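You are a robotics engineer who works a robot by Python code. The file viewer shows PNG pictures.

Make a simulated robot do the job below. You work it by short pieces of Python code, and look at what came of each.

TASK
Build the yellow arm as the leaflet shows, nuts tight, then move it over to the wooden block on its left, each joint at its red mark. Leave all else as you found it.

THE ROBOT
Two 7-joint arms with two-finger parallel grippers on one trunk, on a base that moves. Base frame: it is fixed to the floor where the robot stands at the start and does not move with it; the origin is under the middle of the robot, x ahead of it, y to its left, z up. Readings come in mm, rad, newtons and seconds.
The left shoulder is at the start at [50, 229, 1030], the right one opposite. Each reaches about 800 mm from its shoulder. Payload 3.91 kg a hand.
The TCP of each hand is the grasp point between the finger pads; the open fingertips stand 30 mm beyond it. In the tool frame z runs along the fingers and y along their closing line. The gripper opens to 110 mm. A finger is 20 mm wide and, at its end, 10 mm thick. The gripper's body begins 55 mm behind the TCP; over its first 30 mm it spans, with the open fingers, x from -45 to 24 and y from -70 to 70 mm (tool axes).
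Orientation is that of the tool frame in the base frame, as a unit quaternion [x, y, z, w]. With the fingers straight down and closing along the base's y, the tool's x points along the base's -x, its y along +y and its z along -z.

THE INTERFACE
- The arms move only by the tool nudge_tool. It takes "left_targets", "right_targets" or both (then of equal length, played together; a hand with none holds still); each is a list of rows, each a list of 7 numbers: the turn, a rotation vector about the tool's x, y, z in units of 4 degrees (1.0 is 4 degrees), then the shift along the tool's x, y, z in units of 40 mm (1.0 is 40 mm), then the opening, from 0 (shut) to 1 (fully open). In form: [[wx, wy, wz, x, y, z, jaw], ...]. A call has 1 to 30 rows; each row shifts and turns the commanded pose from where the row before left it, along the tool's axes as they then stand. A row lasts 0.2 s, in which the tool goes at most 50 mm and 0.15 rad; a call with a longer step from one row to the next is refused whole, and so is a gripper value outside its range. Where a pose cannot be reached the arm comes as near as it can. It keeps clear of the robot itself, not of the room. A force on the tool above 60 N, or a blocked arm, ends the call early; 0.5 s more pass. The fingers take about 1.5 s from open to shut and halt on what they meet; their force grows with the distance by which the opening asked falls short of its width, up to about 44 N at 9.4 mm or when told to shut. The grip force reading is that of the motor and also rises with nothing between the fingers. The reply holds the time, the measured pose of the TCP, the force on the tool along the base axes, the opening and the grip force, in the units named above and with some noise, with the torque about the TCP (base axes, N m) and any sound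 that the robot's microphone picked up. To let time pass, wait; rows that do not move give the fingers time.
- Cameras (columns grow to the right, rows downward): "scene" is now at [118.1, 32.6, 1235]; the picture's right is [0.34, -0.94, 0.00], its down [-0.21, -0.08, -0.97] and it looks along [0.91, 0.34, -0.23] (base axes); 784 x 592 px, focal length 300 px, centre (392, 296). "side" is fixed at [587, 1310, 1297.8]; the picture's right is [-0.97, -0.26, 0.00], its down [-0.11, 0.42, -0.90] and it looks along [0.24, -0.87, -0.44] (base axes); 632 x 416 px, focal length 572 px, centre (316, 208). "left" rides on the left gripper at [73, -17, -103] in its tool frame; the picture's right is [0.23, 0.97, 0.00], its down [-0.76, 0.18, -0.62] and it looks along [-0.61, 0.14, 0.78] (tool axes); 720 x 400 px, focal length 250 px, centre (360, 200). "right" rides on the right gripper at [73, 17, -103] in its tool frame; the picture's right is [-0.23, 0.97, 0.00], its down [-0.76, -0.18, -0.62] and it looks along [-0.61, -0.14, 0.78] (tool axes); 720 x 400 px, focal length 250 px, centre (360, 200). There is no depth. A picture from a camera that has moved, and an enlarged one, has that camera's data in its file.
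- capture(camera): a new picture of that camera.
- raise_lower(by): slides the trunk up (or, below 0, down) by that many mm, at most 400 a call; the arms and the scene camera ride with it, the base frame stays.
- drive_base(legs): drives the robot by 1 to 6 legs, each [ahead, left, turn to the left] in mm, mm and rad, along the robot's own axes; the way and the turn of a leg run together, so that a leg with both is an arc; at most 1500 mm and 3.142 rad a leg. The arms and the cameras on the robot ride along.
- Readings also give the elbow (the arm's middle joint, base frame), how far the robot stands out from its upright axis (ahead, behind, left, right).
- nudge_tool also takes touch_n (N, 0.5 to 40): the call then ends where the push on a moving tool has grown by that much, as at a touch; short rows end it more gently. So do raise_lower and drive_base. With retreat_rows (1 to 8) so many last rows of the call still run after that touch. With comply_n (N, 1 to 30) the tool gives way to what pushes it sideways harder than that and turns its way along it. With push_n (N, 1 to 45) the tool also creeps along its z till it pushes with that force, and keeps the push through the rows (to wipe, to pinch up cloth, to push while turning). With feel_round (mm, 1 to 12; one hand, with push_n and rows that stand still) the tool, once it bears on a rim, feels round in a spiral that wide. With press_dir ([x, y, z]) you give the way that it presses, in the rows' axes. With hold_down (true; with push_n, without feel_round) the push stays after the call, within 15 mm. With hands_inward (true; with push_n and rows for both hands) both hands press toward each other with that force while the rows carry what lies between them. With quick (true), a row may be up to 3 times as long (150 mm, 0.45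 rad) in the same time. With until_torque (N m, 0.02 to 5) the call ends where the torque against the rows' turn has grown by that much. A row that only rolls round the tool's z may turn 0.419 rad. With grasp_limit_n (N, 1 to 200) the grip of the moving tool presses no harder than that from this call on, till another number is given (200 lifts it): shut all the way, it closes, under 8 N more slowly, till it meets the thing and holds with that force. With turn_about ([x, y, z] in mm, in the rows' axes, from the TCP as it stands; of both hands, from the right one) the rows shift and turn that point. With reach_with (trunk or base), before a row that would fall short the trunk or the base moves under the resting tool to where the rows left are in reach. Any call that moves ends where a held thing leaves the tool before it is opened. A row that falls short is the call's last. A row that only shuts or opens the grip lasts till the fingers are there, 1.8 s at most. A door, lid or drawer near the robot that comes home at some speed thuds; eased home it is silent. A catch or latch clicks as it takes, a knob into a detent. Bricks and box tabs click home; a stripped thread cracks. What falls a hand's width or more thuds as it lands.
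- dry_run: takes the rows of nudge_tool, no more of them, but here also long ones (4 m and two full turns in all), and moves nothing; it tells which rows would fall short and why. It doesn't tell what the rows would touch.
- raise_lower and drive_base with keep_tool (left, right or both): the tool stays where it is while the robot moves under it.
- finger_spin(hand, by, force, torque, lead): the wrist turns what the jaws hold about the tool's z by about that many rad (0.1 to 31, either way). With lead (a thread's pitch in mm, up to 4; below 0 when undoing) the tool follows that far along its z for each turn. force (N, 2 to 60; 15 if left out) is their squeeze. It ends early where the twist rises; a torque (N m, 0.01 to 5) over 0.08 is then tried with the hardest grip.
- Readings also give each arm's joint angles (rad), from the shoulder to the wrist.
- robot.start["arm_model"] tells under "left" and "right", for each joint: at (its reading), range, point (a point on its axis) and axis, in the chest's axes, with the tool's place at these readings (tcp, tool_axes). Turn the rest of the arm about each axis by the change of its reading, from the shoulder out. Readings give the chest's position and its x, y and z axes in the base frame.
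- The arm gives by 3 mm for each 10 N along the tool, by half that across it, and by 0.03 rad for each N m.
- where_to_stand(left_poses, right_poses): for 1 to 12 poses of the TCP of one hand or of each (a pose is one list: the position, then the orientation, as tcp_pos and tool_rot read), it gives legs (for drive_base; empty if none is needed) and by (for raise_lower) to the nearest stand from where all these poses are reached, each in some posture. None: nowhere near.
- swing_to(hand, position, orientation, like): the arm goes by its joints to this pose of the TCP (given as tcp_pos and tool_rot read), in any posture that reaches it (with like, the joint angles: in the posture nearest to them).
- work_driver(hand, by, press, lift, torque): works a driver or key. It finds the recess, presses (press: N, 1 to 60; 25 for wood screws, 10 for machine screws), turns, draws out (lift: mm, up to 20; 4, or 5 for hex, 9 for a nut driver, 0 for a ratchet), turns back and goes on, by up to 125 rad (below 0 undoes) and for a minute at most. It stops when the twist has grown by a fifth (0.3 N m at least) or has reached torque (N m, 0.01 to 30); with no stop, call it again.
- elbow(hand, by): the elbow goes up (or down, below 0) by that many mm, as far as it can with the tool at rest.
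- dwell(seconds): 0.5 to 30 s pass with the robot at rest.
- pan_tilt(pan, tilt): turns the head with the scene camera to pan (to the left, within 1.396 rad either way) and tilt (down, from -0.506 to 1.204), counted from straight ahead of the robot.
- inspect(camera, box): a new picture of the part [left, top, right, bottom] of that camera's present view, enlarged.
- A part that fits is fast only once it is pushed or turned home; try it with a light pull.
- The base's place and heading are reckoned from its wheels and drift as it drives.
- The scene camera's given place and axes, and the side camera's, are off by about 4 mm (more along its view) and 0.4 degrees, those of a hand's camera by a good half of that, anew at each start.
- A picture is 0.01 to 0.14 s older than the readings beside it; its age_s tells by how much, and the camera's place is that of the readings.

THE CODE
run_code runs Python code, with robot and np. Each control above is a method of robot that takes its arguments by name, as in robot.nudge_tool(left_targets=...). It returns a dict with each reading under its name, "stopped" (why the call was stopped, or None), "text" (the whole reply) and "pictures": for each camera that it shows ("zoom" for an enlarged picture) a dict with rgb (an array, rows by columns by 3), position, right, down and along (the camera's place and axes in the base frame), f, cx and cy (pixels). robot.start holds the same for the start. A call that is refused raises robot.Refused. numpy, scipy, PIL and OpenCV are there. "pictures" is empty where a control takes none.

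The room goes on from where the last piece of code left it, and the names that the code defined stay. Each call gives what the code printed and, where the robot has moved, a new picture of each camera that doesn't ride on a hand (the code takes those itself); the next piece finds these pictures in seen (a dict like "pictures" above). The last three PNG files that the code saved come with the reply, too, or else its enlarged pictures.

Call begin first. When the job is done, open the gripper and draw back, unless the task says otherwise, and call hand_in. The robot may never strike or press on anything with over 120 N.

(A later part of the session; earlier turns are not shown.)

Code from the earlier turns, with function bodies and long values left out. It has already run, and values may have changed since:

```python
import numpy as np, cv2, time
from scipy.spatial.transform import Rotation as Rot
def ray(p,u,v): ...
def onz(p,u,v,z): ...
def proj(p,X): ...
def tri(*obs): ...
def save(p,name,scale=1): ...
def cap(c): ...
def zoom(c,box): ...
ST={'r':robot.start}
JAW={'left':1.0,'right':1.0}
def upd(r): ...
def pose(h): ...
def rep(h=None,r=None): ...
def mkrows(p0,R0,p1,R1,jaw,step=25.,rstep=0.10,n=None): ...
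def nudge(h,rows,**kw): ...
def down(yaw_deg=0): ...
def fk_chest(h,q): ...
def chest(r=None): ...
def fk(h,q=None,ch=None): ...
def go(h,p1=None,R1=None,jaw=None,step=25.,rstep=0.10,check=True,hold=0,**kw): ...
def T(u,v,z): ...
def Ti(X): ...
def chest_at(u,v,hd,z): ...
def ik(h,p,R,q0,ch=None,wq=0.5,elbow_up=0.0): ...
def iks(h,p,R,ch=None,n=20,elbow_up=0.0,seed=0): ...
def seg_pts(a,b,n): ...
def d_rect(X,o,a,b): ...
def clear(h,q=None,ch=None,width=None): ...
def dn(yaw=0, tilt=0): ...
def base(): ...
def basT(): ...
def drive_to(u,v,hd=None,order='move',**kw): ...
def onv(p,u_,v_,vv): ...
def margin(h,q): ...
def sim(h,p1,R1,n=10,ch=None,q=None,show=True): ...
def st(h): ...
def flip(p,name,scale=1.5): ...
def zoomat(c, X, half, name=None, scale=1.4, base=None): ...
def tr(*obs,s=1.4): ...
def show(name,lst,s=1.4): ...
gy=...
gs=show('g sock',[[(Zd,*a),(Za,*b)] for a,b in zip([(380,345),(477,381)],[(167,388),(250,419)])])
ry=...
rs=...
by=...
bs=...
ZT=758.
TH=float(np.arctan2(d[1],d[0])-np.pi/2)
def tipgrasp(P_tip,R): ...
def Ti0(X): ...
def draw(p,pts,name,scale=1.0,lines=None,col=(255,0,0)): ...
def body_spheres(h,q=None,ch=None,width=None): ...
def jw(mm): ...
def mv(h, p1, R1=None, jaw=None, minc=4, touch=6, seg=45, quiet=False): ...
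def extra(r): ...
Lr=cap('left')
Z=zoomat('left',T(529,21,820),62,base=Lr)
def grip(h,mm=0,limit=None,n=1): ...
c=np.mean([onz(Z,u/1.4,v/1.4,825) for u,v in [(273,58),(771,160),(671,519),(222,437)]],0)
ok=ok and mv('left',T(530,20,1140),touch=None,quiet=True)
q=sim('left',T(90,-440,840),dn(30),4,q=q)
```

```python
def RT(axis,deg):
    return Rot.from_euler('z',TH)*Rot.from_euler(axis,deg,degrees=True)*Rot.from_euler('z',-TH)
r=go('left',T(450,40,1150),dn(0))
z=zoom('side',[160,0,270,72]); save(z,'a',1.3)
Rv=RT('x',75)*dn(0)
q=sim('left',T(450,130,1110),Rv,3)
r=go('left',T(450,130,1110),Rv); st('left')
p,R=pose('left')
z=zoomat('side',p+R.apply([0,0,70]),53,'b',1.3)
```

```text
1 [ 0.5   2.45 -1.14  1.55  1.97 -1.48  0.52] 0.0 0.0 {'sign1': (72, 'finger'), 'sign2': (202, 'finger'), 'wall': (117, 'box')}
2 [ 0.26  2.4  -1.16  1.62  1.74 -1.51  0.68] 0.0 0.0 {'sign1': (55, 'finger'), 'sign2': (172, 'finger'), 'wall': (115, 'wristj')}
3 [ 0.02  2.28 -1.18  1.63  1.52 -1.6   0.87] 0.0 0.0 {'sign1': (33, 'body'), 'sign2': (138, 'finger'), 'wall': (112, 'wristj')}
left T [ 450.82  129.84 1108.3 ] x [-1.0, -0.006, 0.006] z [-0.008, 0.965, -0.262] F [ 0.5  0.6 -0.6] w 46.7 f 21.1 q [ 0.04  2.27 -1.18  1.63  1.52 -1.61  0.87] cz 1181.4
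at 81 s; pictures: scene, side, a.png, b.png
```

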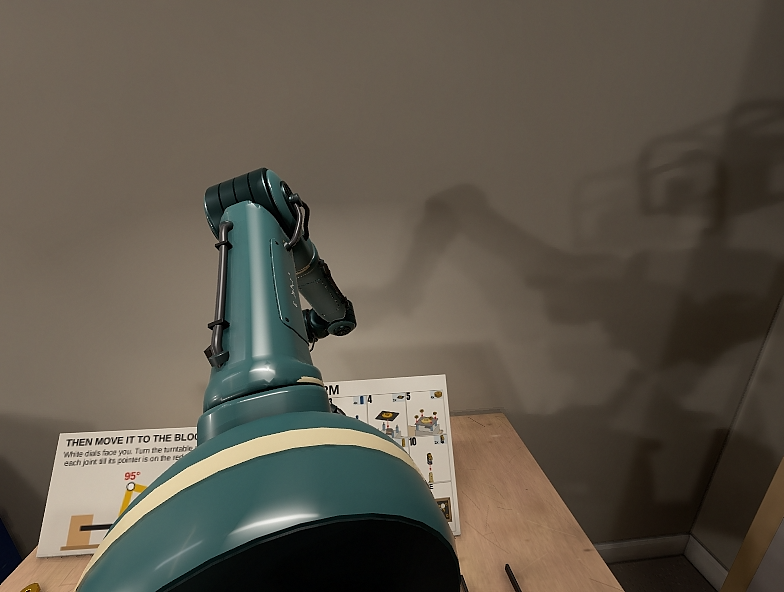

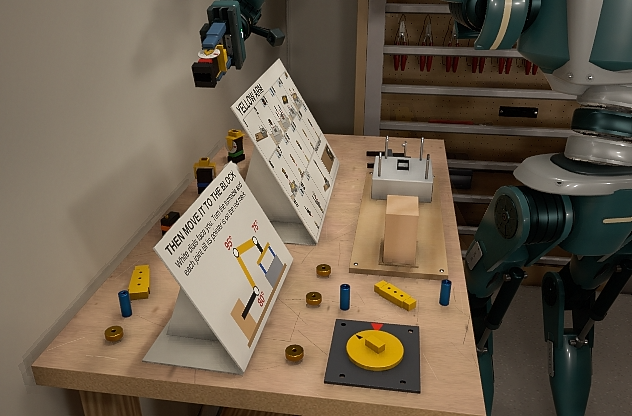

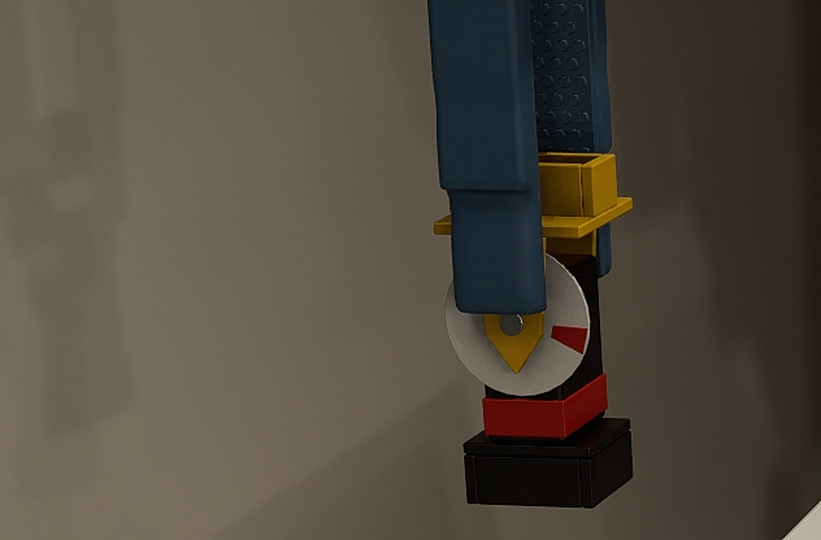

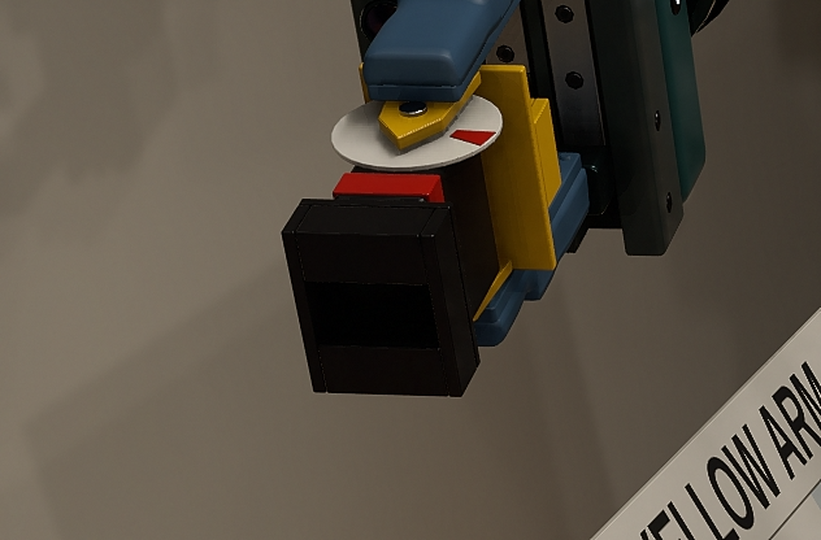

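```python
r=go('left',T(450,40,1150),dn(0))
def dry(h,way):
    p,R=pose(h); rows=[]
    for p1,R1 in way:
        rows+=mkrows(p,R,p1,R1,JAW[h],step=60,rstep=0.3); p,R=np.array(p1),R1
    return robot.dry_run(**{h+'_targets':rows})['text']
for uv in [(110,-440),(210,-440),(300,-440)]:
    for yaw in (-30,0,30):
        print(uv,yaw,dry('left',[(T(300,-400,1150),dn(yaw)),(T(*uv,950),dn(yaw)),(T(*uv,838),dn(yaw))])[:200])
```

```text
(110, -440) -30 left hand would fall short: row 15 (row 15: joint 1, 2 at its end (1 is at the shoulder); short by 42.0 mm and 0.0 rad; another posture of the arm reaches the last pose; with reach_with the robot look
(110, -440) 0 left hand would fall short: row 15 (row 15: joint 1, 2 at its end (1 is at the shoulder); short by 43.0 mm and 0.0 rad; another posture of the arm reaches the last pose; with reach_with the robot look
(110, -440) 30 left hand would fall short: row 15 (row 15: joint 1, 2 at its end (1 is at the shoulder); short by 43.0 mm and 0.0 rad; another posture of the arm reaches the last pose; with reach_with the robot look
(210, -440) -30 left hand would fall short: row 14 (row 14: joint 1, 2 at its end (1 is at the shoulder); short by 10.0 mm and 0.0 rad; another posture of the arm reaches the last pose; with reach_with the robot look
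(210, -440) 0 left hand would fall short: row 14 (row 14: joint 1, 2 at its end (1 is at the shoulder); short by 10.0 mm and 0.0 rad; another posture of the arm reaches the last pose; with reach_with the robot look
(210, -440) 30 left hand would fall short: row 14 (row 14: joint 1, 2 at its end (1 is at the shoulder); short by 10.0 mm and 0.0 rad; another posture of the arm reaches the last pose; with reach_with the robot look
(300, -440) -30 left hand would fall short: row 14 (row 14: joint 1, 2 at its end (1 is at the shoulder); short by 20.0 mm and 0.0 rad; another posture of the arm reaches the last pose; with reach_with the robot look
(300, -440) 0 left hand would fall short: row 14 (row 14: joint 1, 2 at its end (1 is at the shoulder); short by 20.0 mm and 0.0 rad; another posture of the arm reaches the last pose; with reach_with the robot look
(300, -440) 30 left hand would fall short: row 14 (row 14: joint 1, 2 at its end (1 is at the shoulder); short by 20.0 mm and 0.0 rad; another posture of the arm reaches the last pose; with reach_with the robot look
at 84 s; pictures: scene, side
```

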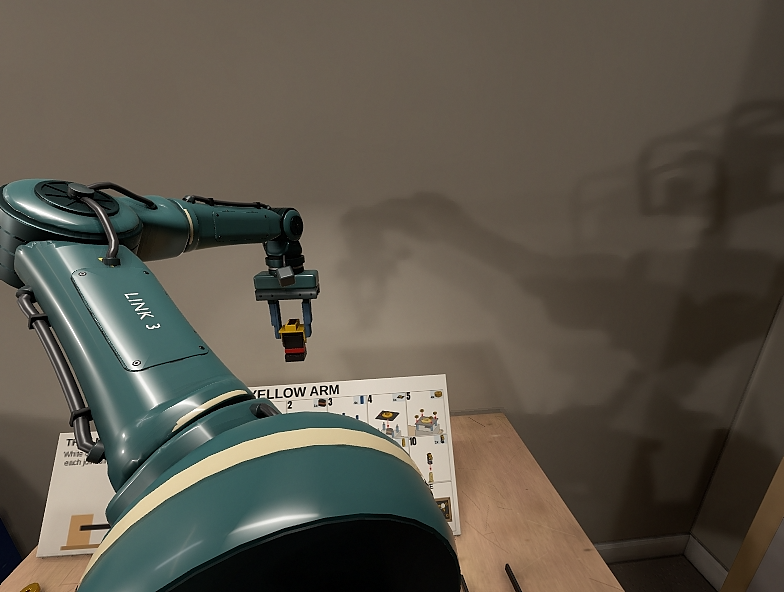

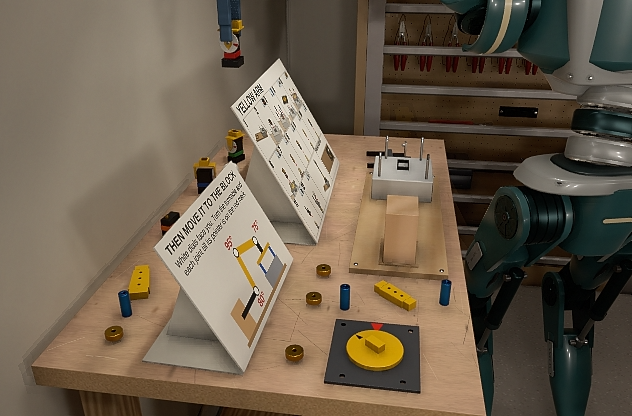

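```python
r=go('left',T(300,-400,1150),dn(0)); 
r=go('left',T(230,-440,1000),dn(0)); st('left'); print(ST['r']['left_elbow'])
r=upd(robot.elbow(hand='left',by=-130)); extra(r); st('left'); print(Ti(r['left_elbow']),clear('left'))
for uv in [(110,-440),(210,-440),(300,-440)]:
    for yaw in (0,60):
        print(uv,yaw,dry('left',[(T(*uv,950),dn(yaw)),(T(*uv,838),dn(yaw))])[:200])
Ls=cap('left'); save(Ls,'a',1.4)
```

```text
left T [ 229.69 -437.85 1000.  ] x [-1.0, 0.006, 0.0] z [-0.0, -0.002, -1.0] F [ 0.2  1.  -0.2] w 46.7 f 21.0 q [-0.81  2.38  0.46  1.65  2.13 -1.07  1.72] cz 1179.7
[837.5, 65.1, 1327.0]
  >> left hand out of reach, approached as far as the arm can: row 1
left T [ 230.08 -437.98  999.7 ] x [-1.0, 0.006, 0.0] z [-0.0, -0.002, -1.0] F [-0.1 -1.1 -1.2] w 46.7 f 20.9 q [-1.12  2.16  0.97  1.65  1.8  -1.35  1.85] cz 1179.6
[ 294.51 -153.2  1250.  ] {'sign1': (191, 'finger'), 'sign2': (434, 'upper'), 'wall': (270, 'upper')}
(110, -440) 0 left hand would fall short: row 5 (row 5: joint 1, 2 at its end (1 is at the shoulder); short by 41.0 mm and 0.0 rad; another posture of the arm reaches the last pose; with reach_with the robot looks 
(110, -440) 60 left hand would fall short: row 4, 5, 6 (row 4: joint 2, 7 at its end (1 is at the shoulder); short by 13.0 mm and 0.105 rad; another posture of the arm reaches the last pose; with reach_with the robo
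(210, -440) 0 left hand would fall short: row 3 (row 3: joint 1, 2 at its end (1 is at the shoulder); short by 9.0 mm and 0.0 rad; another posture of the arm reaches the last pose; with reach_with the robot looks f
(210, -440) 60 left hand would fall short: row 6 (row 6: joint 1, 2 at its end (1 is at the shoulder); short by 9.0 mm and 0.0 rad; another posture of the arm reaches the last pose; with reach_with the robot looks f
(300, -440) 0 left hand would fall short: row 4 (row 4: joint 1, 2 at its end (1 is at the shoulder); short by 18.0 mm and 0.0 rad; another posture of the arm reaches the last pose; with reach_with the robot looks 
(300, -440) 60 left hand would fall short: row 6 (row 6: joint 1, 2 at its end (1 is at the shoulder); short by 17.0 mm and 0.0 rad; another posture of the arm reaches the last pose; with reach_with the robot looks
at 91 s; pictures: scene, side, a.png
```

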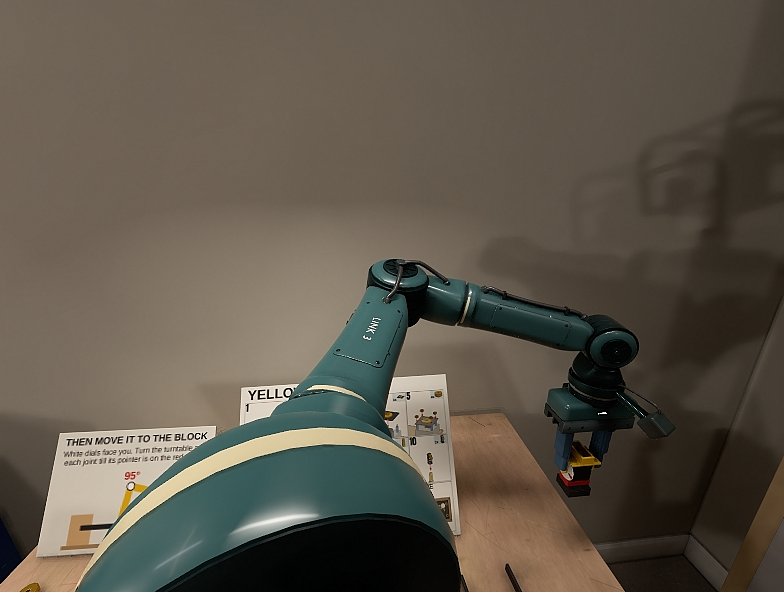

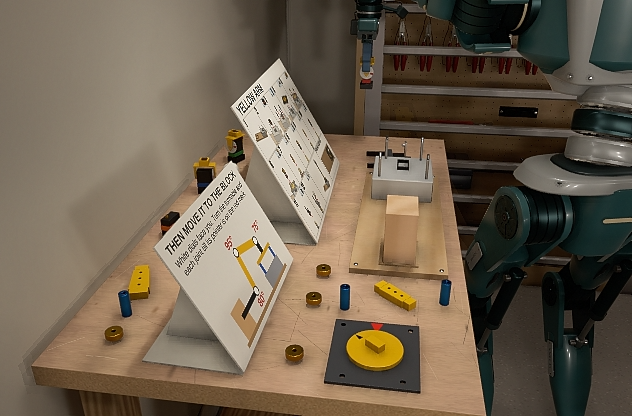

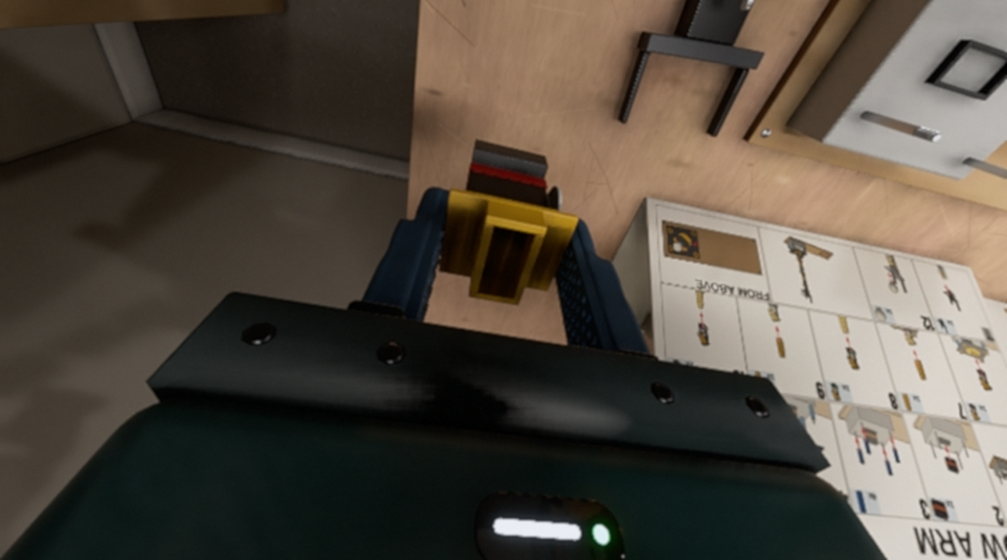

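```python
r=upd(robot.raise_lower(by=-50,keep_tool='left')); extra(r); print(r['stopped']); st('left')
for uv in [(110,-440),(210,-440),(300,-440)]:
    for yaw in (0,40):
        print(uv,yaw,dry('left',[(T(*uv,950),dn(yaw)),(T(*uv,836),dn(yaw))])[:120])
print('table edge',Ti(onz(Ls,418/1.4,30/1.4,ZT)),'claw tips',Ti(onz(Ls,623/1.4,121/1.4,765)),Ti(onz(Ls,713/1.4,133/1.4,765)),'sign',Ti(onz(Ls,648/1.4,199/1.4,762)))
z=zoom('side',[420,170,570,300]); save(z,'b',1.0)
```

```text
None
left T [ 229.55 -438.34 1000.8 ] x [-1.0, 0.006, -0.002] z [0.002, -0.002, -1.0] F [ 0.1  0.  -0.1] w 46.7 f 21.3 q [-1.04  2.16  1.03  1.62  1.85 -1.47  1.83] cz 1129.7
(110, -440) 0 every row is in reach
(110, -440) 40 every row is in reach
(210, -440) 0 every row is in reach
(210, -440) 40 every row is in reach
(300, -440) 0 every row is in reach
(300, -440) 40 every row is in reach
table edge [ 189.24 -519.08  758.  ] claw tips [ 214.93 -332.2   765.  ] [ 206.09 -246.98  765.  ] sign [ 280.83 -272.67  762.  ]
at 93 s; pictures: scene, side, b.png
```

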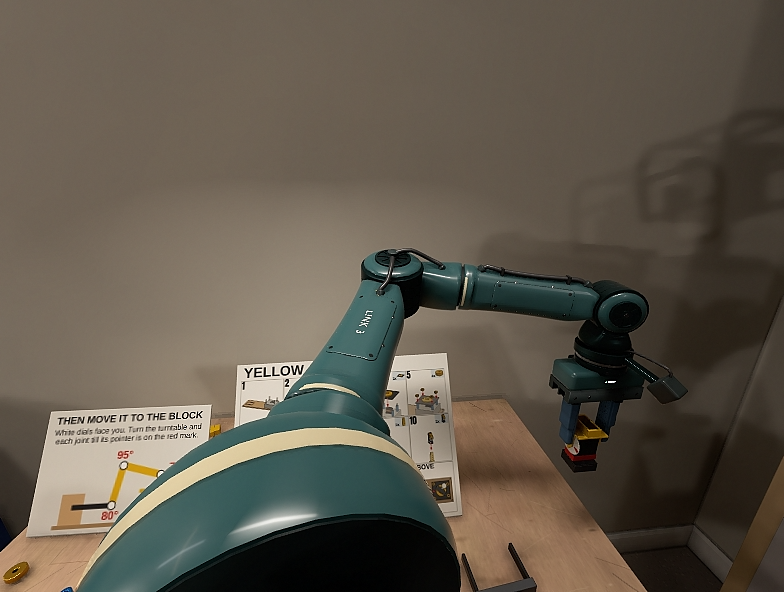

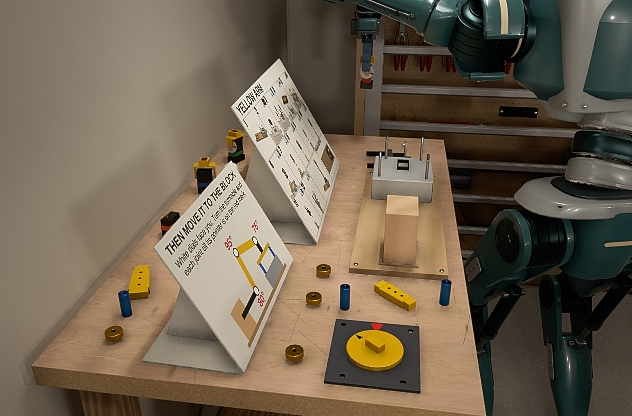

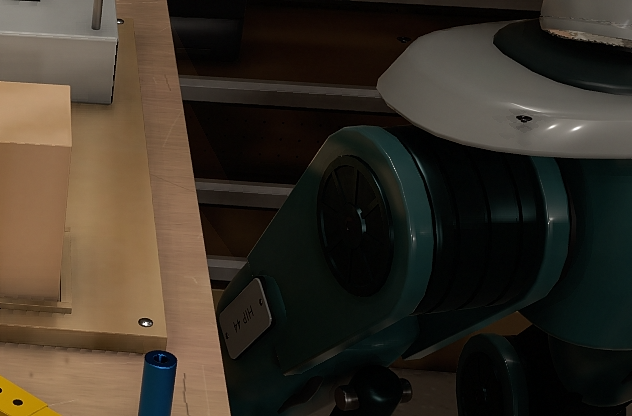

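```python
def setdown(h,P,R,open_mm,above=8,below=6,touch=2.5):
    r=go(h,np.array(P)+[0,0,above],R,step=15)
    r=go(h,np.array(P)-[0,0,below],R,step=2,touch_n=touch,check=False)
    print('touch at',Ti(pose(h)[0]),r[h+'_contact_force'])
    if not r['stopped']: print('NO TOUCH'); return False
    nudge(h,[[0,0,0,0,0,0,jw(open_mm)]]*3); st(h); return True
r=go('left',T(110,-440,930),dn(40))
ok=setdown('left',T(110,-440,838),dn(40),72)
if ok:
    p,R=pose('left'); go('left',p+[0,0,100])
    save(cap('left'),'a',1.4)
```

```text
>> stopped in row 7 (left hand): the force on the tool changed by as much as was asked; the commanded pose now lies on the row's line, as far along as the tool got
STOPPED stopped in row 7 (left hand): the force on the tool changed by as much as was asked; the commanded pose now lies on the row's line, as far along as the tool got
touch at [ 109.24 -439.3   838.8 ] [-0.3, -0.9, 0.2]
left T [ 109.24 -439.3   838.8 ] x [-0.768, -0.641, -0.004] z [0.004, 0.001, -1.0] F [ 1.2  0.2 -0.4] w 72.4 f 0.0 q [-1.16  2.53  0.65  1.8   1.82 -0.87  2.92] cz 1129.1
at 100 s; pictures: scene, side, a.png
```

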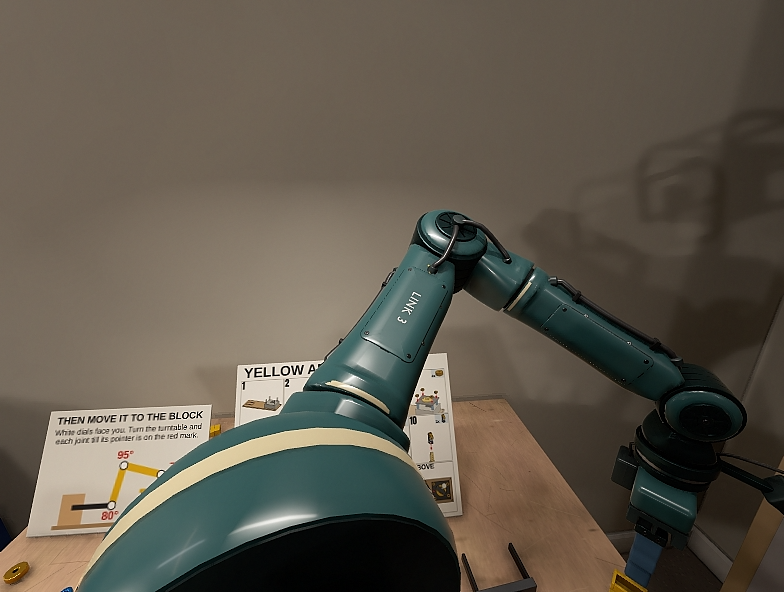

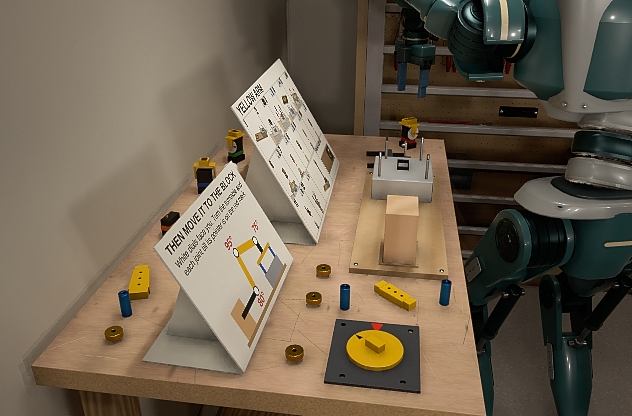

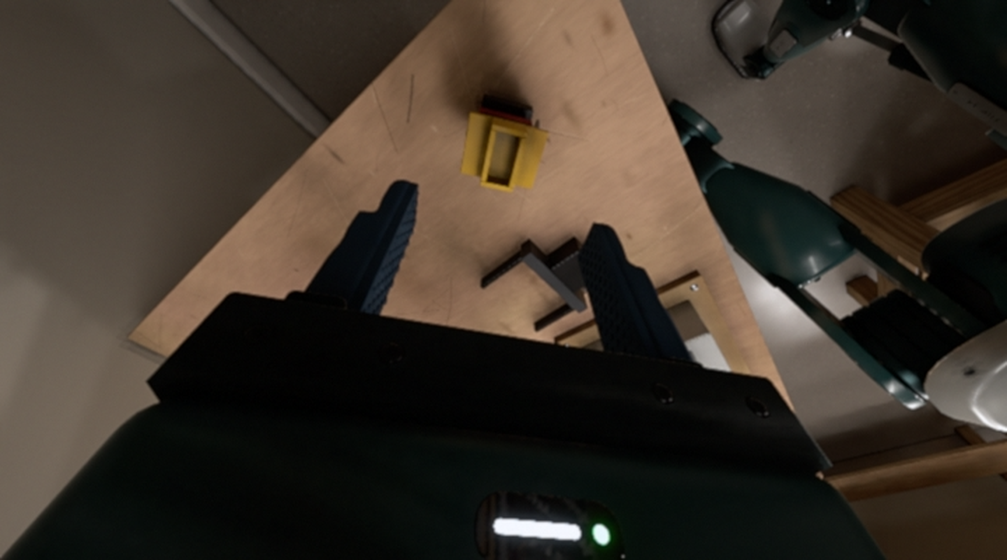

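```python
r=go('left',T(230,-430,1120),dn(10),jaw=jw(50))
r=go('left',T(520,-100,1110),dn(9.5,2)); st('left'); print(clear('left'))
r=upd(robot.elbow(hand='left',by=100)); extra(r); st('left')
r=go('left',T(550,-62,1090),dn(9.5,3)); st('left'); print(clear('left'))
q=sim('left',T(555,-62,843),dn(9.5,3),6)
```

```text
left T [ 519.78  -98.99 1109.9 ] x [-0.986, -0.166, -0.031] z [0.032, -0.003, -0.999] F [ 0.5 -0.8 -0.3] w 49.9 f 0.2 q [ 0.58  1.94 -0.5   1.12  1.78 -1.78  0.83] cz 1129.3
{'sign1': (100, 'finger'), 'sign2': (293, 'upper'), 'wall': (44, 'box')}
left T [ 519.79  -98.89 1110.2 ] x [-0.986, -0.164, -0.035] z [0.036, -0.003, -0.999] F [ 0.5  1.  -0.5] w 49.9 f 0.1 q [ 0.09  2.29 -0.79  1.12  2.49 -1.4   0.6 ] cz 1130.8
left T [ 549.28  -63.45 1088.9 ] x [-0.985, -0.164, -0.05] z [0.052, -0.008, -0.999] F [0.2 0.1 1. ] w 49.9 f 0.0 q [ 0.15  2.18 -0.82  0.99  2.4  -1.42  0.52] cz 1130.0
{'sign1': (115, 'finger'), 'sign2': (288, 'finger'), 'wall': (18, 'box')}
1 [ 0.17  2.14 -0.88  1.06  2.39 -1.32  0.54] 0.0 0.0 {'sign1': (108, 'finger'), 'sign2': (274, 'finger'), 'wall': (17, 'box')}
2 [ 0.18  2.09 -0.93  1.1   2.37 -1.23  0.56] 0.0 0.0 {'sign1': (75, 'cam'), 'sign2': (258, 'body'), 'wall': (16, 'box')}
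3 [ 0.18  2.03 -0.97  1.12  2.36 -1.14  0.57] 0.0 0.0 {'sign1': (40, 'cam'), 'sign2': (242, 'body'), 'wall': (15, 'box')}
4 [ 0.16  1.96 -0.99  1.11  2.34 -1.07  0.58] 0.0 0.0 {'sign1': (17, 'cam'), 'sign2': (232, 'body'), 'wall': (14, 'box')}
5 [ 0.14  1.88 -1.    1.08  2.32 -1.01  0.58] 0.0 0.0 {'sign1': (26, 'cam'), 'sign2': (229, 'body'), 'wall': (13, 'box')}
6 [ 0.12  1.79 -1.    1.03  2.28 -0.96  0.58] 0.0 0.0 {'sign1': (32, 'fore'), 'sign2': (229, 'body'), 'wall': (11, 'box')}
at 109 s; pictures: scene, side
```

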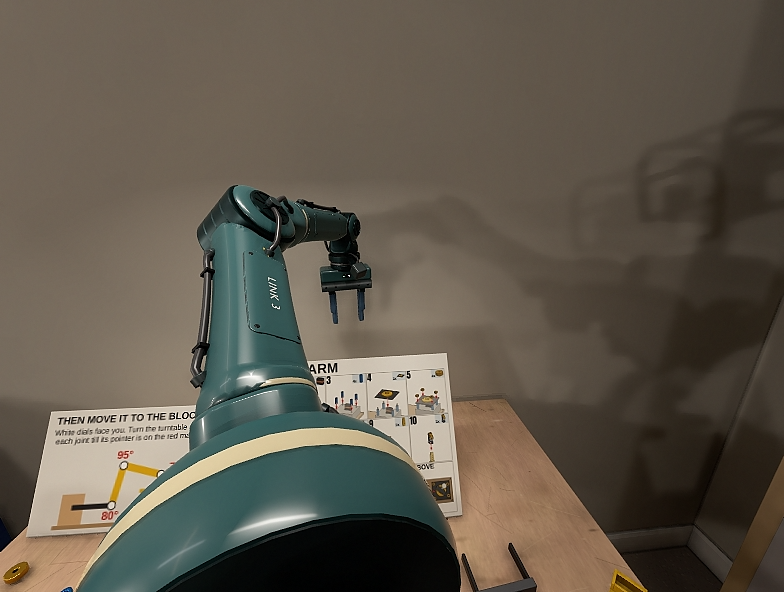

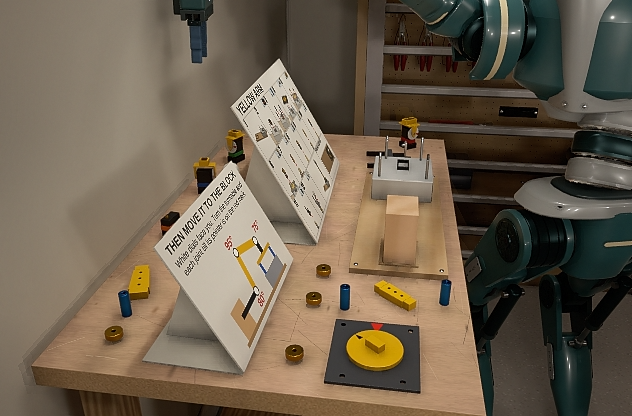

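```python
def yawed(R,deg): return Rot.from_euler('z',deg,degrees=True)*R
Rb=dn(9.5,3)
ok=mv('left',T(554,-62,885),Rb,quiet=True); st('left'); print(ok,clear('left'))
Z=zoomat('left',T(558,-62,815),80)
draw(Z,list(by)+list(bs),'a',1.4)
z=zoom('side',[130,20,330,200]); save(z,'b',1.2)
```

```text
left T [555.89 -61.3  884.2 ] x [-0.986, -0.162, -0.048] z [0.048, 0.004, -0.999] F [1.1 0.3 0. ] w 49.9 f 0.1 q [ 0.14  1.88 -1.    1.07  2.31 -1.02  0.58] cz 1130.1
True {'sign1': (27, 'cam'), 'sign2': (229, 'body'), 'wall': (12, 'box')}
at 120 s; pictures: scene, side, a.png, b.png
```

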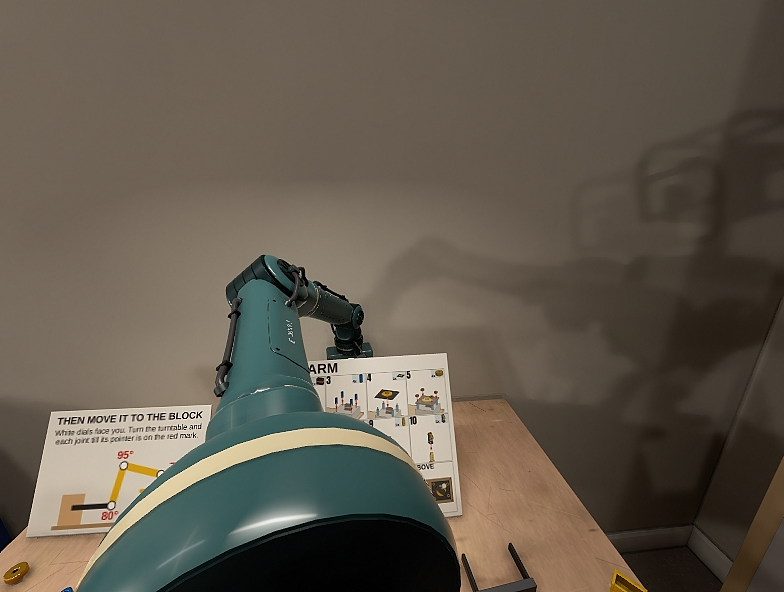

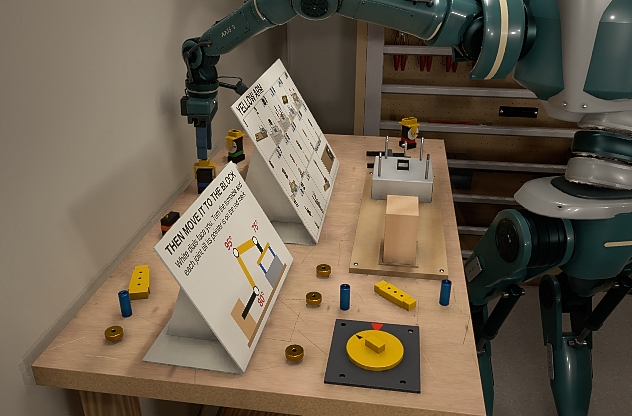

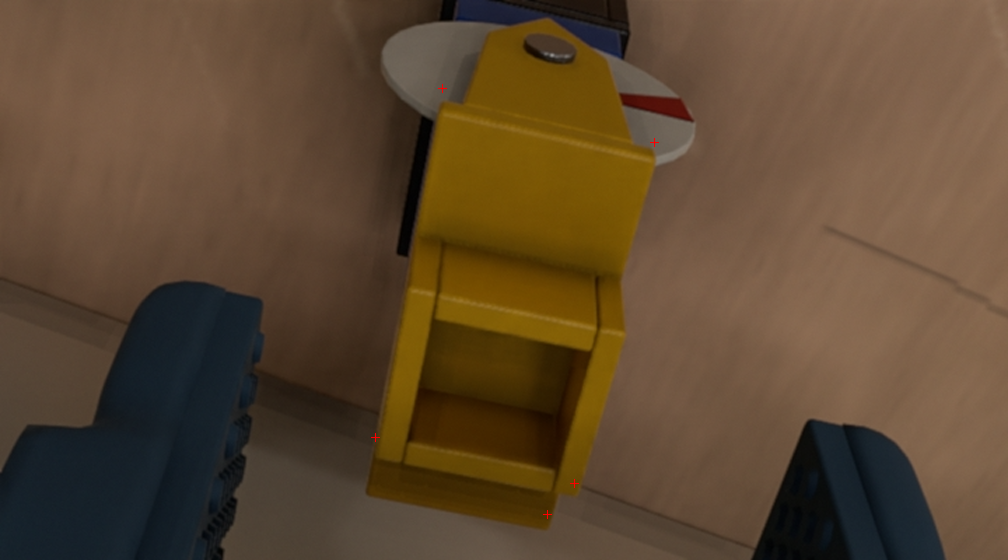

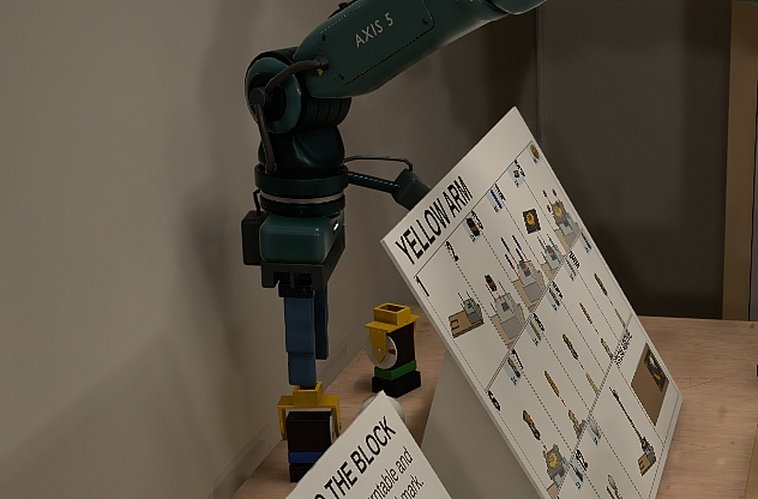

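```python
ok=mv('left',T(557,-62,843),Rb,touch=4,quiet=True); st('left')
if ok:
    Pg,Rg=pose('left'); grip('left',0,20)
    ok=mv('left',T(555,-62,880),Rb,quiet=True)
    ok=ok and mv('left',T(553,-62,990),Rb,touch=None,quiet=True)
    ok=ok and mv('left',T(535,-62,1150),Rb,touch=None,quiet=True)
    st('left')
    print(dry('left',[(T(330,-420,1150),Rb),(T(320,-445,950),yawed(Rb,20)),(T(320,-445,840),yawed(Rb,20))])[:200])
```

```text
left T [555.73 -63.19 842.4 ] x [-0.985, -0.168, -0.051] z [0.052, 0.0, -0.999] F [ 0.4 -0.2  0. ] w 49.9 f 0.1 q [ 0.13  1.78 -1.    1.03  2.28 -0.96  0.58] cz 1130.1
grip 21.9 16.7 F [0.4, 0.2, -0.1] None
left T [ 534.13  -62.27 1151.3 ] x [-0.985, -0.164, -0.055] z [0.056, 0.0, -0.998] F [ 1.  -0.3 -0.7] w 21.9 f 17.2 q [ 0.18  2.25 -0.75  0.97  2.37 -1.55  0.53] cz 1129.9
every row is in reach
at 133 s; pictures: scene, side
```

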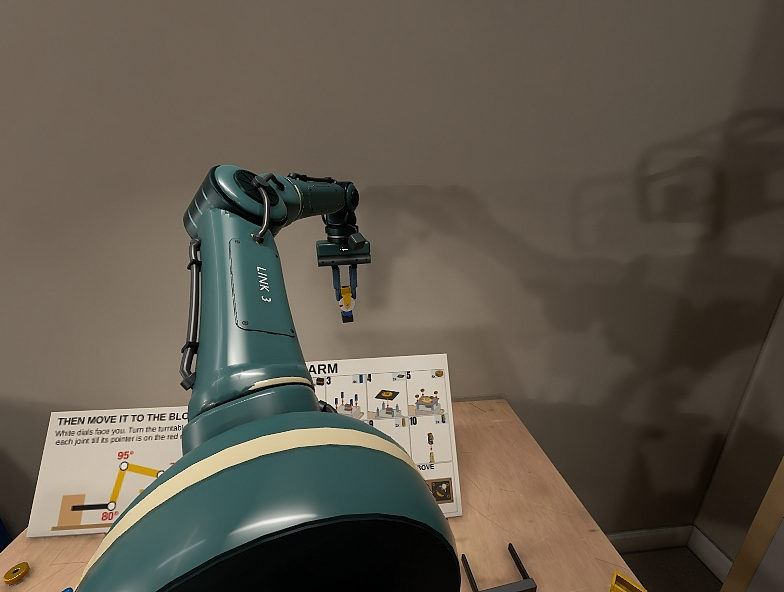

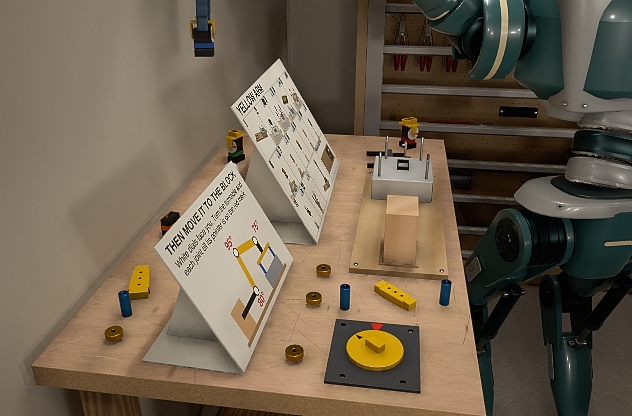

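```python
def underside(name):
    r=go('left',T(450,40,1160),dn(0))
    r=go('left',T(450,130,1125),RT('x',85)*dn(0))
    p,R=pose('left')
    z=zoomat('side',p+R.apply([0,0,70]),53)
    im=(255*(z['rgb']/255.)**0.55).astype(np.uint8); save(im,name,1.3)
    r=go('left',T(450,40,1160),dn(0)); return z
underside('a')
r=go('left',T(330,-420,1150),Rb)
Rp=yawed(Rb,30)
r=go('left',T(310,-450,950),Rp); print(clear('left'))
ok=setdown('left',T(310,-450,Pg[2]),Rp,50)
if ok:
    p,R=pose('left'); go('left',p+[0,0,100])
    save(cap('left'),'b',1.4)
```

```text
{'sign1': (157, 'box'), 'sign2': (451, 'upper'), 'wall': (243, 'body')}
  >> stopped in row 6 (left hand): the force on the tool changed by as much as was asked; the commanded pose now lies on the row's line, as far along as the tool got
STOPPED stopped in row 6 (left hand): the force on the tool changed by as much as was asked; the commanded pose now lies on the row's line, as far along as the tool got
touch at [ 309.5  -450.62  842.6 ] [-0.3, 0.0, 0.4]
left T [ 309.5  -450.62  842.6 ] x [-0.768, -0.639, -0.046] z [0.041, 0.023, -0.999] F [ 0.1 -0.5 -0.3] w 49.9 f 0.2 q [-1.15  2.42  0.43  1.32  2.16 -0.92  2.19] cz 1129.5
at 154 s; pictures: scene, side, a.png, b.png
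```

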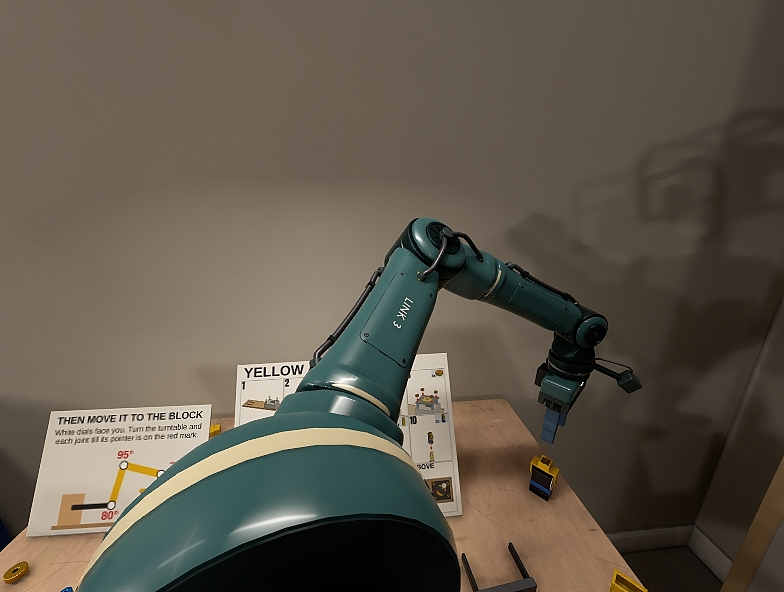

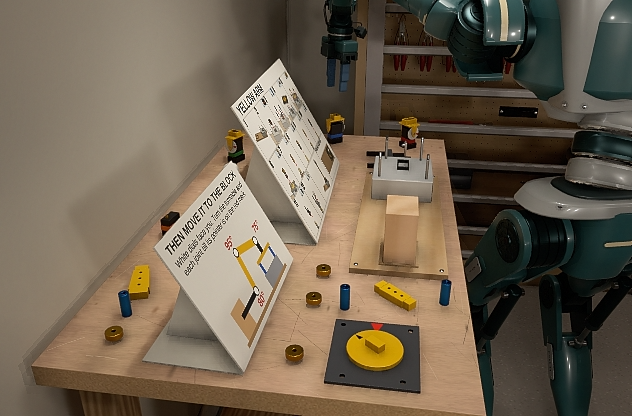

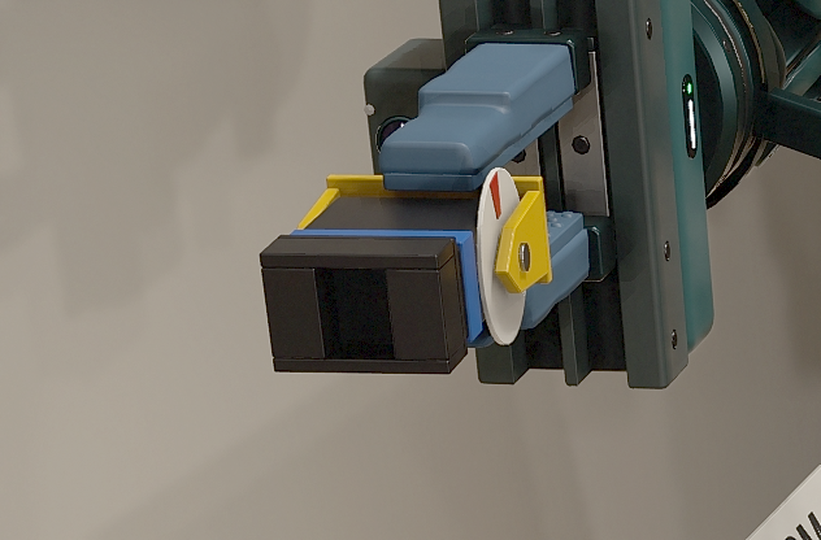

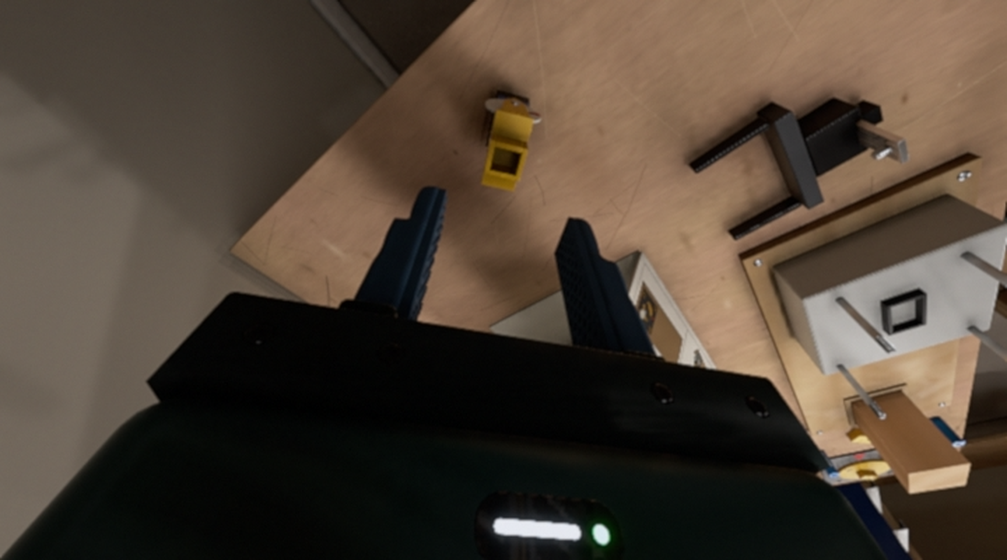

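```python
r=go('left',T(330,-420,1110),dn(0),jaw=jw(72))
Rgr=dn(-22,2)
r=go('left',T(520,-266,1100),Rgr); st('left'); print(clear('left'))
r=upd(robot.elbow(hand='left',by=60)); extra(r); st('left')
q=sim('left',T(548,-266.5,1000),Rgr,2)
q=sim('left',T(545,-266.5,840),Rgr,5,q=q)
print(dry('left',[(T(548,-266.5,1000),Rgr),(T(545,-266.5,840),Rgr)]))
```

```text
left T [ 519.25 -266.64 1100.  ] x [-0.926, 0.376, -0.028] z [0.032, 0.003, -0.999] F [-0.1 -0.5  1. ] w 71.8 f 0.1 q [-0.56  2.03  0.45  0.83  1.94 -1.69  0.41] cz 1129.5
{'sign1': (90, 'finger'), 'sign2': (373, 'upper'), 'wall': (45, 'box')}
left T [ 519.19 -267.44 1100.1 ] x [-0.927, 0.374, -0.032] z [0.035, 0.002, -0.999] F [ 0.2 -0.8 -0.2] w 71.8 f 0.1 q [-0.51  2.3  -0.24  0.83  2.58 -1.47  0.24] cz 1129.1
1 [-0.61  2.24 -0.21  0.82  2.58 -1.38  0.22] 0.0 0.0 {'sign1': (87, 'finger'), 'sign2': (420, 'upper'), 'wall': (31, 'box')}
2 [-0.77  2.19 -0.15  0.76  2.61 -1.31  0.18] 0.0 0.0 {'sign1': (67, 'cam'), 'sign2': (407, 'upper'), 'wall': (16, 'box')}
1 [-0.82  2.17 -0.13  0.79  2.62 -1.23  0.19] 0.0 0.0 {'sign1': (38, 'cam'), 'sign2': (401, 'upper'), 'wall': (17, 'box')}
2 [-0.9   2.15 -0.1   0.81  2.63 -1.17  0.19] 0.0 0.0 {'sign1': (13, 'cam'), 'sign2': (395, 'upper'), 'wall': (17, 'box')}
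3 [-0.99  2.14 -0.06  0.8   2.66 -1.11  0.18] 0.0 0.0 {'sign1': (6, 'cam'), 'sign2': (389, 'upper'), 'wall': (18, 'box')}
4 [-1.11  2.13 -0.01  0.78  2.69 -1.06  0.17] 0.0 0.0 {'sign1': (21, 'cam'), 'sign2': (383, 'upper'), 'wall': (19, 'box')}
5 [-1.14  2.12  0.    0.84  2.69 -0.96  0.18] 8.1 0.015 {'sign1': (26, 'fore'), 'sign2': (378, 'upper'), 'wall': (26, 'box')}
left hand would fall short: row 5 (row 5: joint 1 at its end (1 is at the shoulder); short by 15.0 mm and 0.0 rad; another posture of the arm reaches the last pose; with reach_with the robot looks for a place from which the rows are in reach)
at 160 s; pictures: scene, side
```

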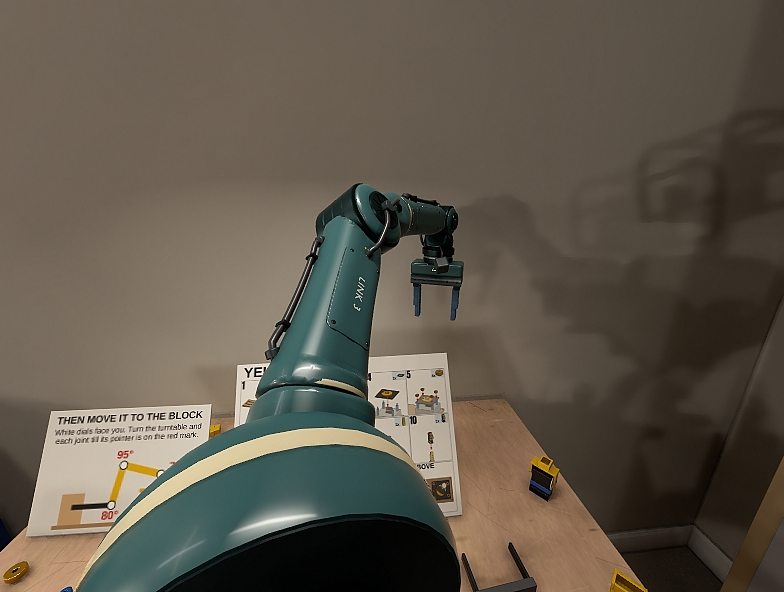

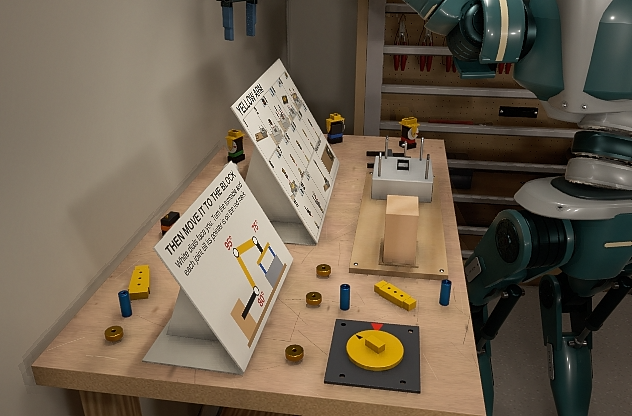

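```python
r=upd(robot.raise_lower(by=-30,keep_tool='left')); extra(r); print(r['stopped']); st('left')
print(dry('left',[(T(550,-266.5,1000),dn(5,1)),(T(550,-266.5,895),dn(5,1)),(T(547,-266.5,876),Rgr),(T(545,-266.5,838),Rgr)]))
ok=mv('left',T(550,-266.5,1000),dn(5,1),touch=None)
ok=ok and mv('left',T(550,-266.5,895),dn(5,1))
ok=ok and mv('left',T(547,-266.5,877),Rgr)
st('left')
Z=zoomat('left',T(545,-266,815),90)
draw(Z,list(gy)+list(gs),'a',1.4)
```

```text
None
left T [ 519.43 -266.96 1100.5 ] x [-0.927, 0.374, -0.032] z [0.035, -0.0, -0.999] F [0.  0.4 0.7] w 71.8 f 0.1 q [-0.53  2.33 -0.25  0.74  2.62 -1.55  0.2 ] cz 1099.8
every row is in reach
[ 528.99 -266.56 1068.1 ] {'sign1': (93, 'finger'), 'sign2': (409, 'upper'), 'wall': (35, 'box')}
[ 539.62 -266.66 1032.9 ] {'sign1': (98, 'cam'), 'sign2': (396, 'upper'), 'wall': (25, 'box')}
[ 550.5  -267.38  999.5 ] {'sign1': (74, 'cam'), 'sign2': (385, 'upper'), 'wall': (14, 'box')}
[ 550.12 -265.94  965.3 ] {'sign1': (44, 'cam'), 'sign2': (377, 'upper'), 'wall': (15, 'box')}
[ 551.24 -266.94  930.2 ] {'sign1': (24, 'cam'), 'sign2': (369, 'upper'), 'wall': (13, 'box')}
[ 550.28 -267.66  895.5 ] {'sign1': (22, 'cam'), 'sign2': (362, 'upper'), 'wall': (15, 'box')}
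[ 546.87 -266.37  874.6 ] {'sign1': (20, 'cam'), 'sign2': (349, 'upper'), 'wall': (18, 'box')}
left T [ 546.87 -266.37  874.6 ] x [-0.927, 0.374, -0.029] z [0.03, -0.005, -1.0] F [ 0.5 -0.6 -0.2] w 71.8 f 0.2 q [-0.99  2.05  0.16  0.81  2.4  -1.16  0.26] cz 1100.7
at 171 s; pictures: scene, side, a.png
```

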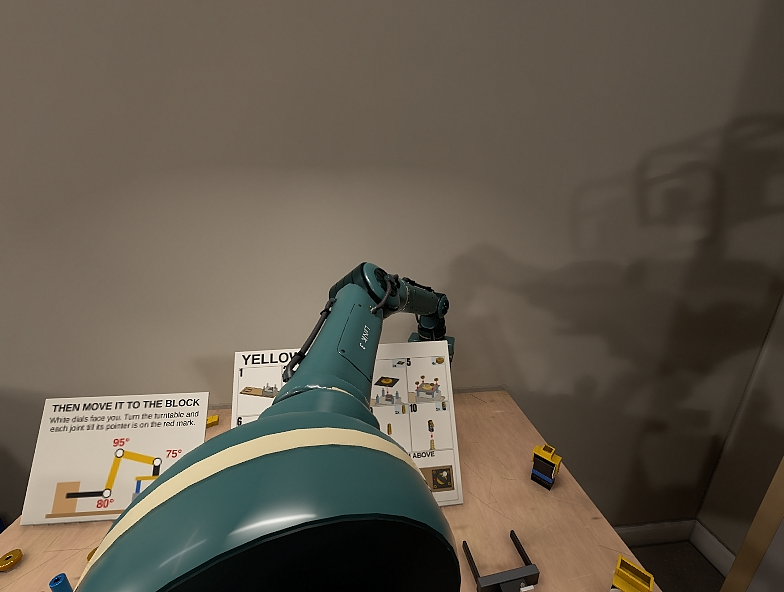

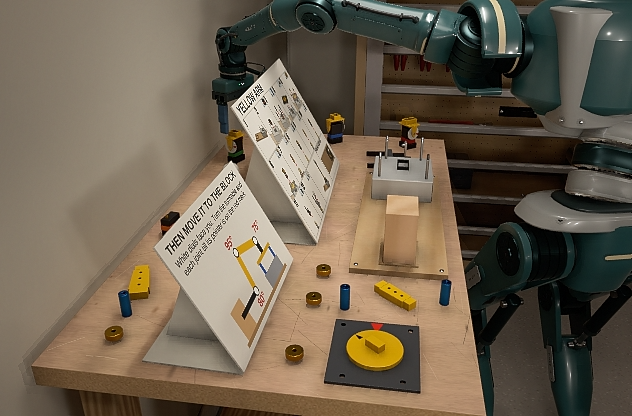

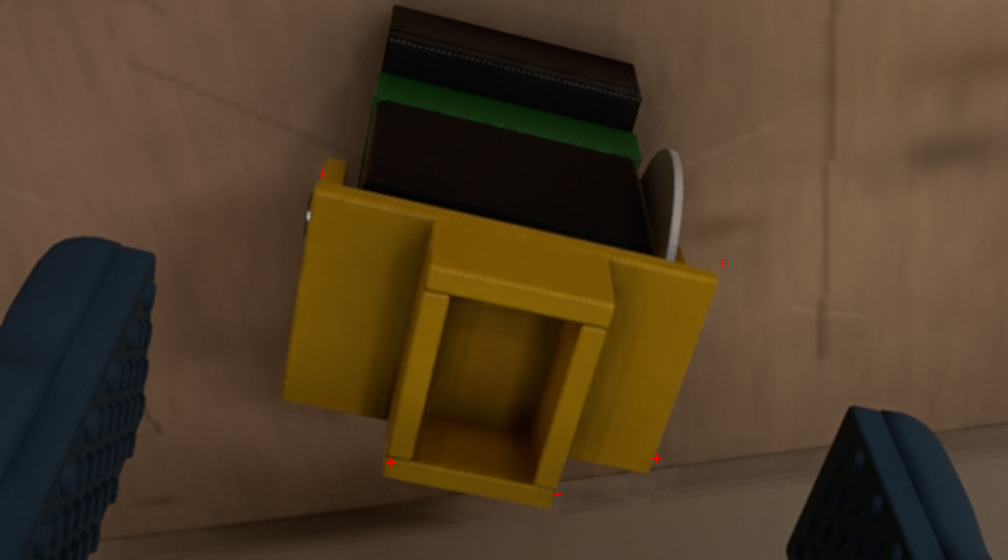

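```python
ok=mv('left',T(545.5,-266.7,838),Rgr,touch=4,seg=20); st('left')
if ok:
    Pg,Rg=pose('left'); grip('left',0,20)
    ok=mv('left',T(547,-266.5,870),Rgr,quiet=True)
    ok=ok and mv('left',T(550,-266.5,890),yawed(Rgr,27),quiet=True)
    ok=ok and mv('left',T(550,-266.5,990),yawed(Rgr,27),touch=None,quiet=True)
    ok=ok and mv('left',T(520,-266.5,1140),yawed(Rgr,27),touch=None,quiet=True)
    st('left')
    Rp=yawed(Rgr,62)
    print(dry('left',[(T(300,-420,1140),yawed(Rgr,27)),(T(210,-445,960),Rp),(T(210,-445,832),Rp)])[:200])
```

```text
[ 546.95 -266.67  859.  ] {'sign1': (28, 'cam'), 'sign2': (347, 'upper'), 'wall': (18, 'box')}
[ 545.25 -266.63  836.2 ] {'sign1': (16, 'fore'), 'sign2': (345, 'upper'), 'wall': (19, 'box')}
left T [ 545.25 -266.63  836.2 ] x [-0.925, 0.378, -0.034] z [0.037, 0.001, -0.999] F [-0.5  0.2  0.4] w 71.8 f 0.1 q [-1.14  2.05  0.23  0.79  2.44 -1.09  0.25] cz 1100.7
grip 46.5 17.0 F [-0.1, 0.2, -0.3] None
left T [ 519.4  -266.05 1140.9 ] x [-0.996, -0.079, -0.028] z [0.026, 0.02, -0.999] F [-0.5  0.1 -0.7] w 46.5 f 16.8 q [-0.61  2.3   0.03  0.52  2.42 -1.76  0.66] cz 1098.2
every row is in reach
at 186 s; pictures: scene, side
```

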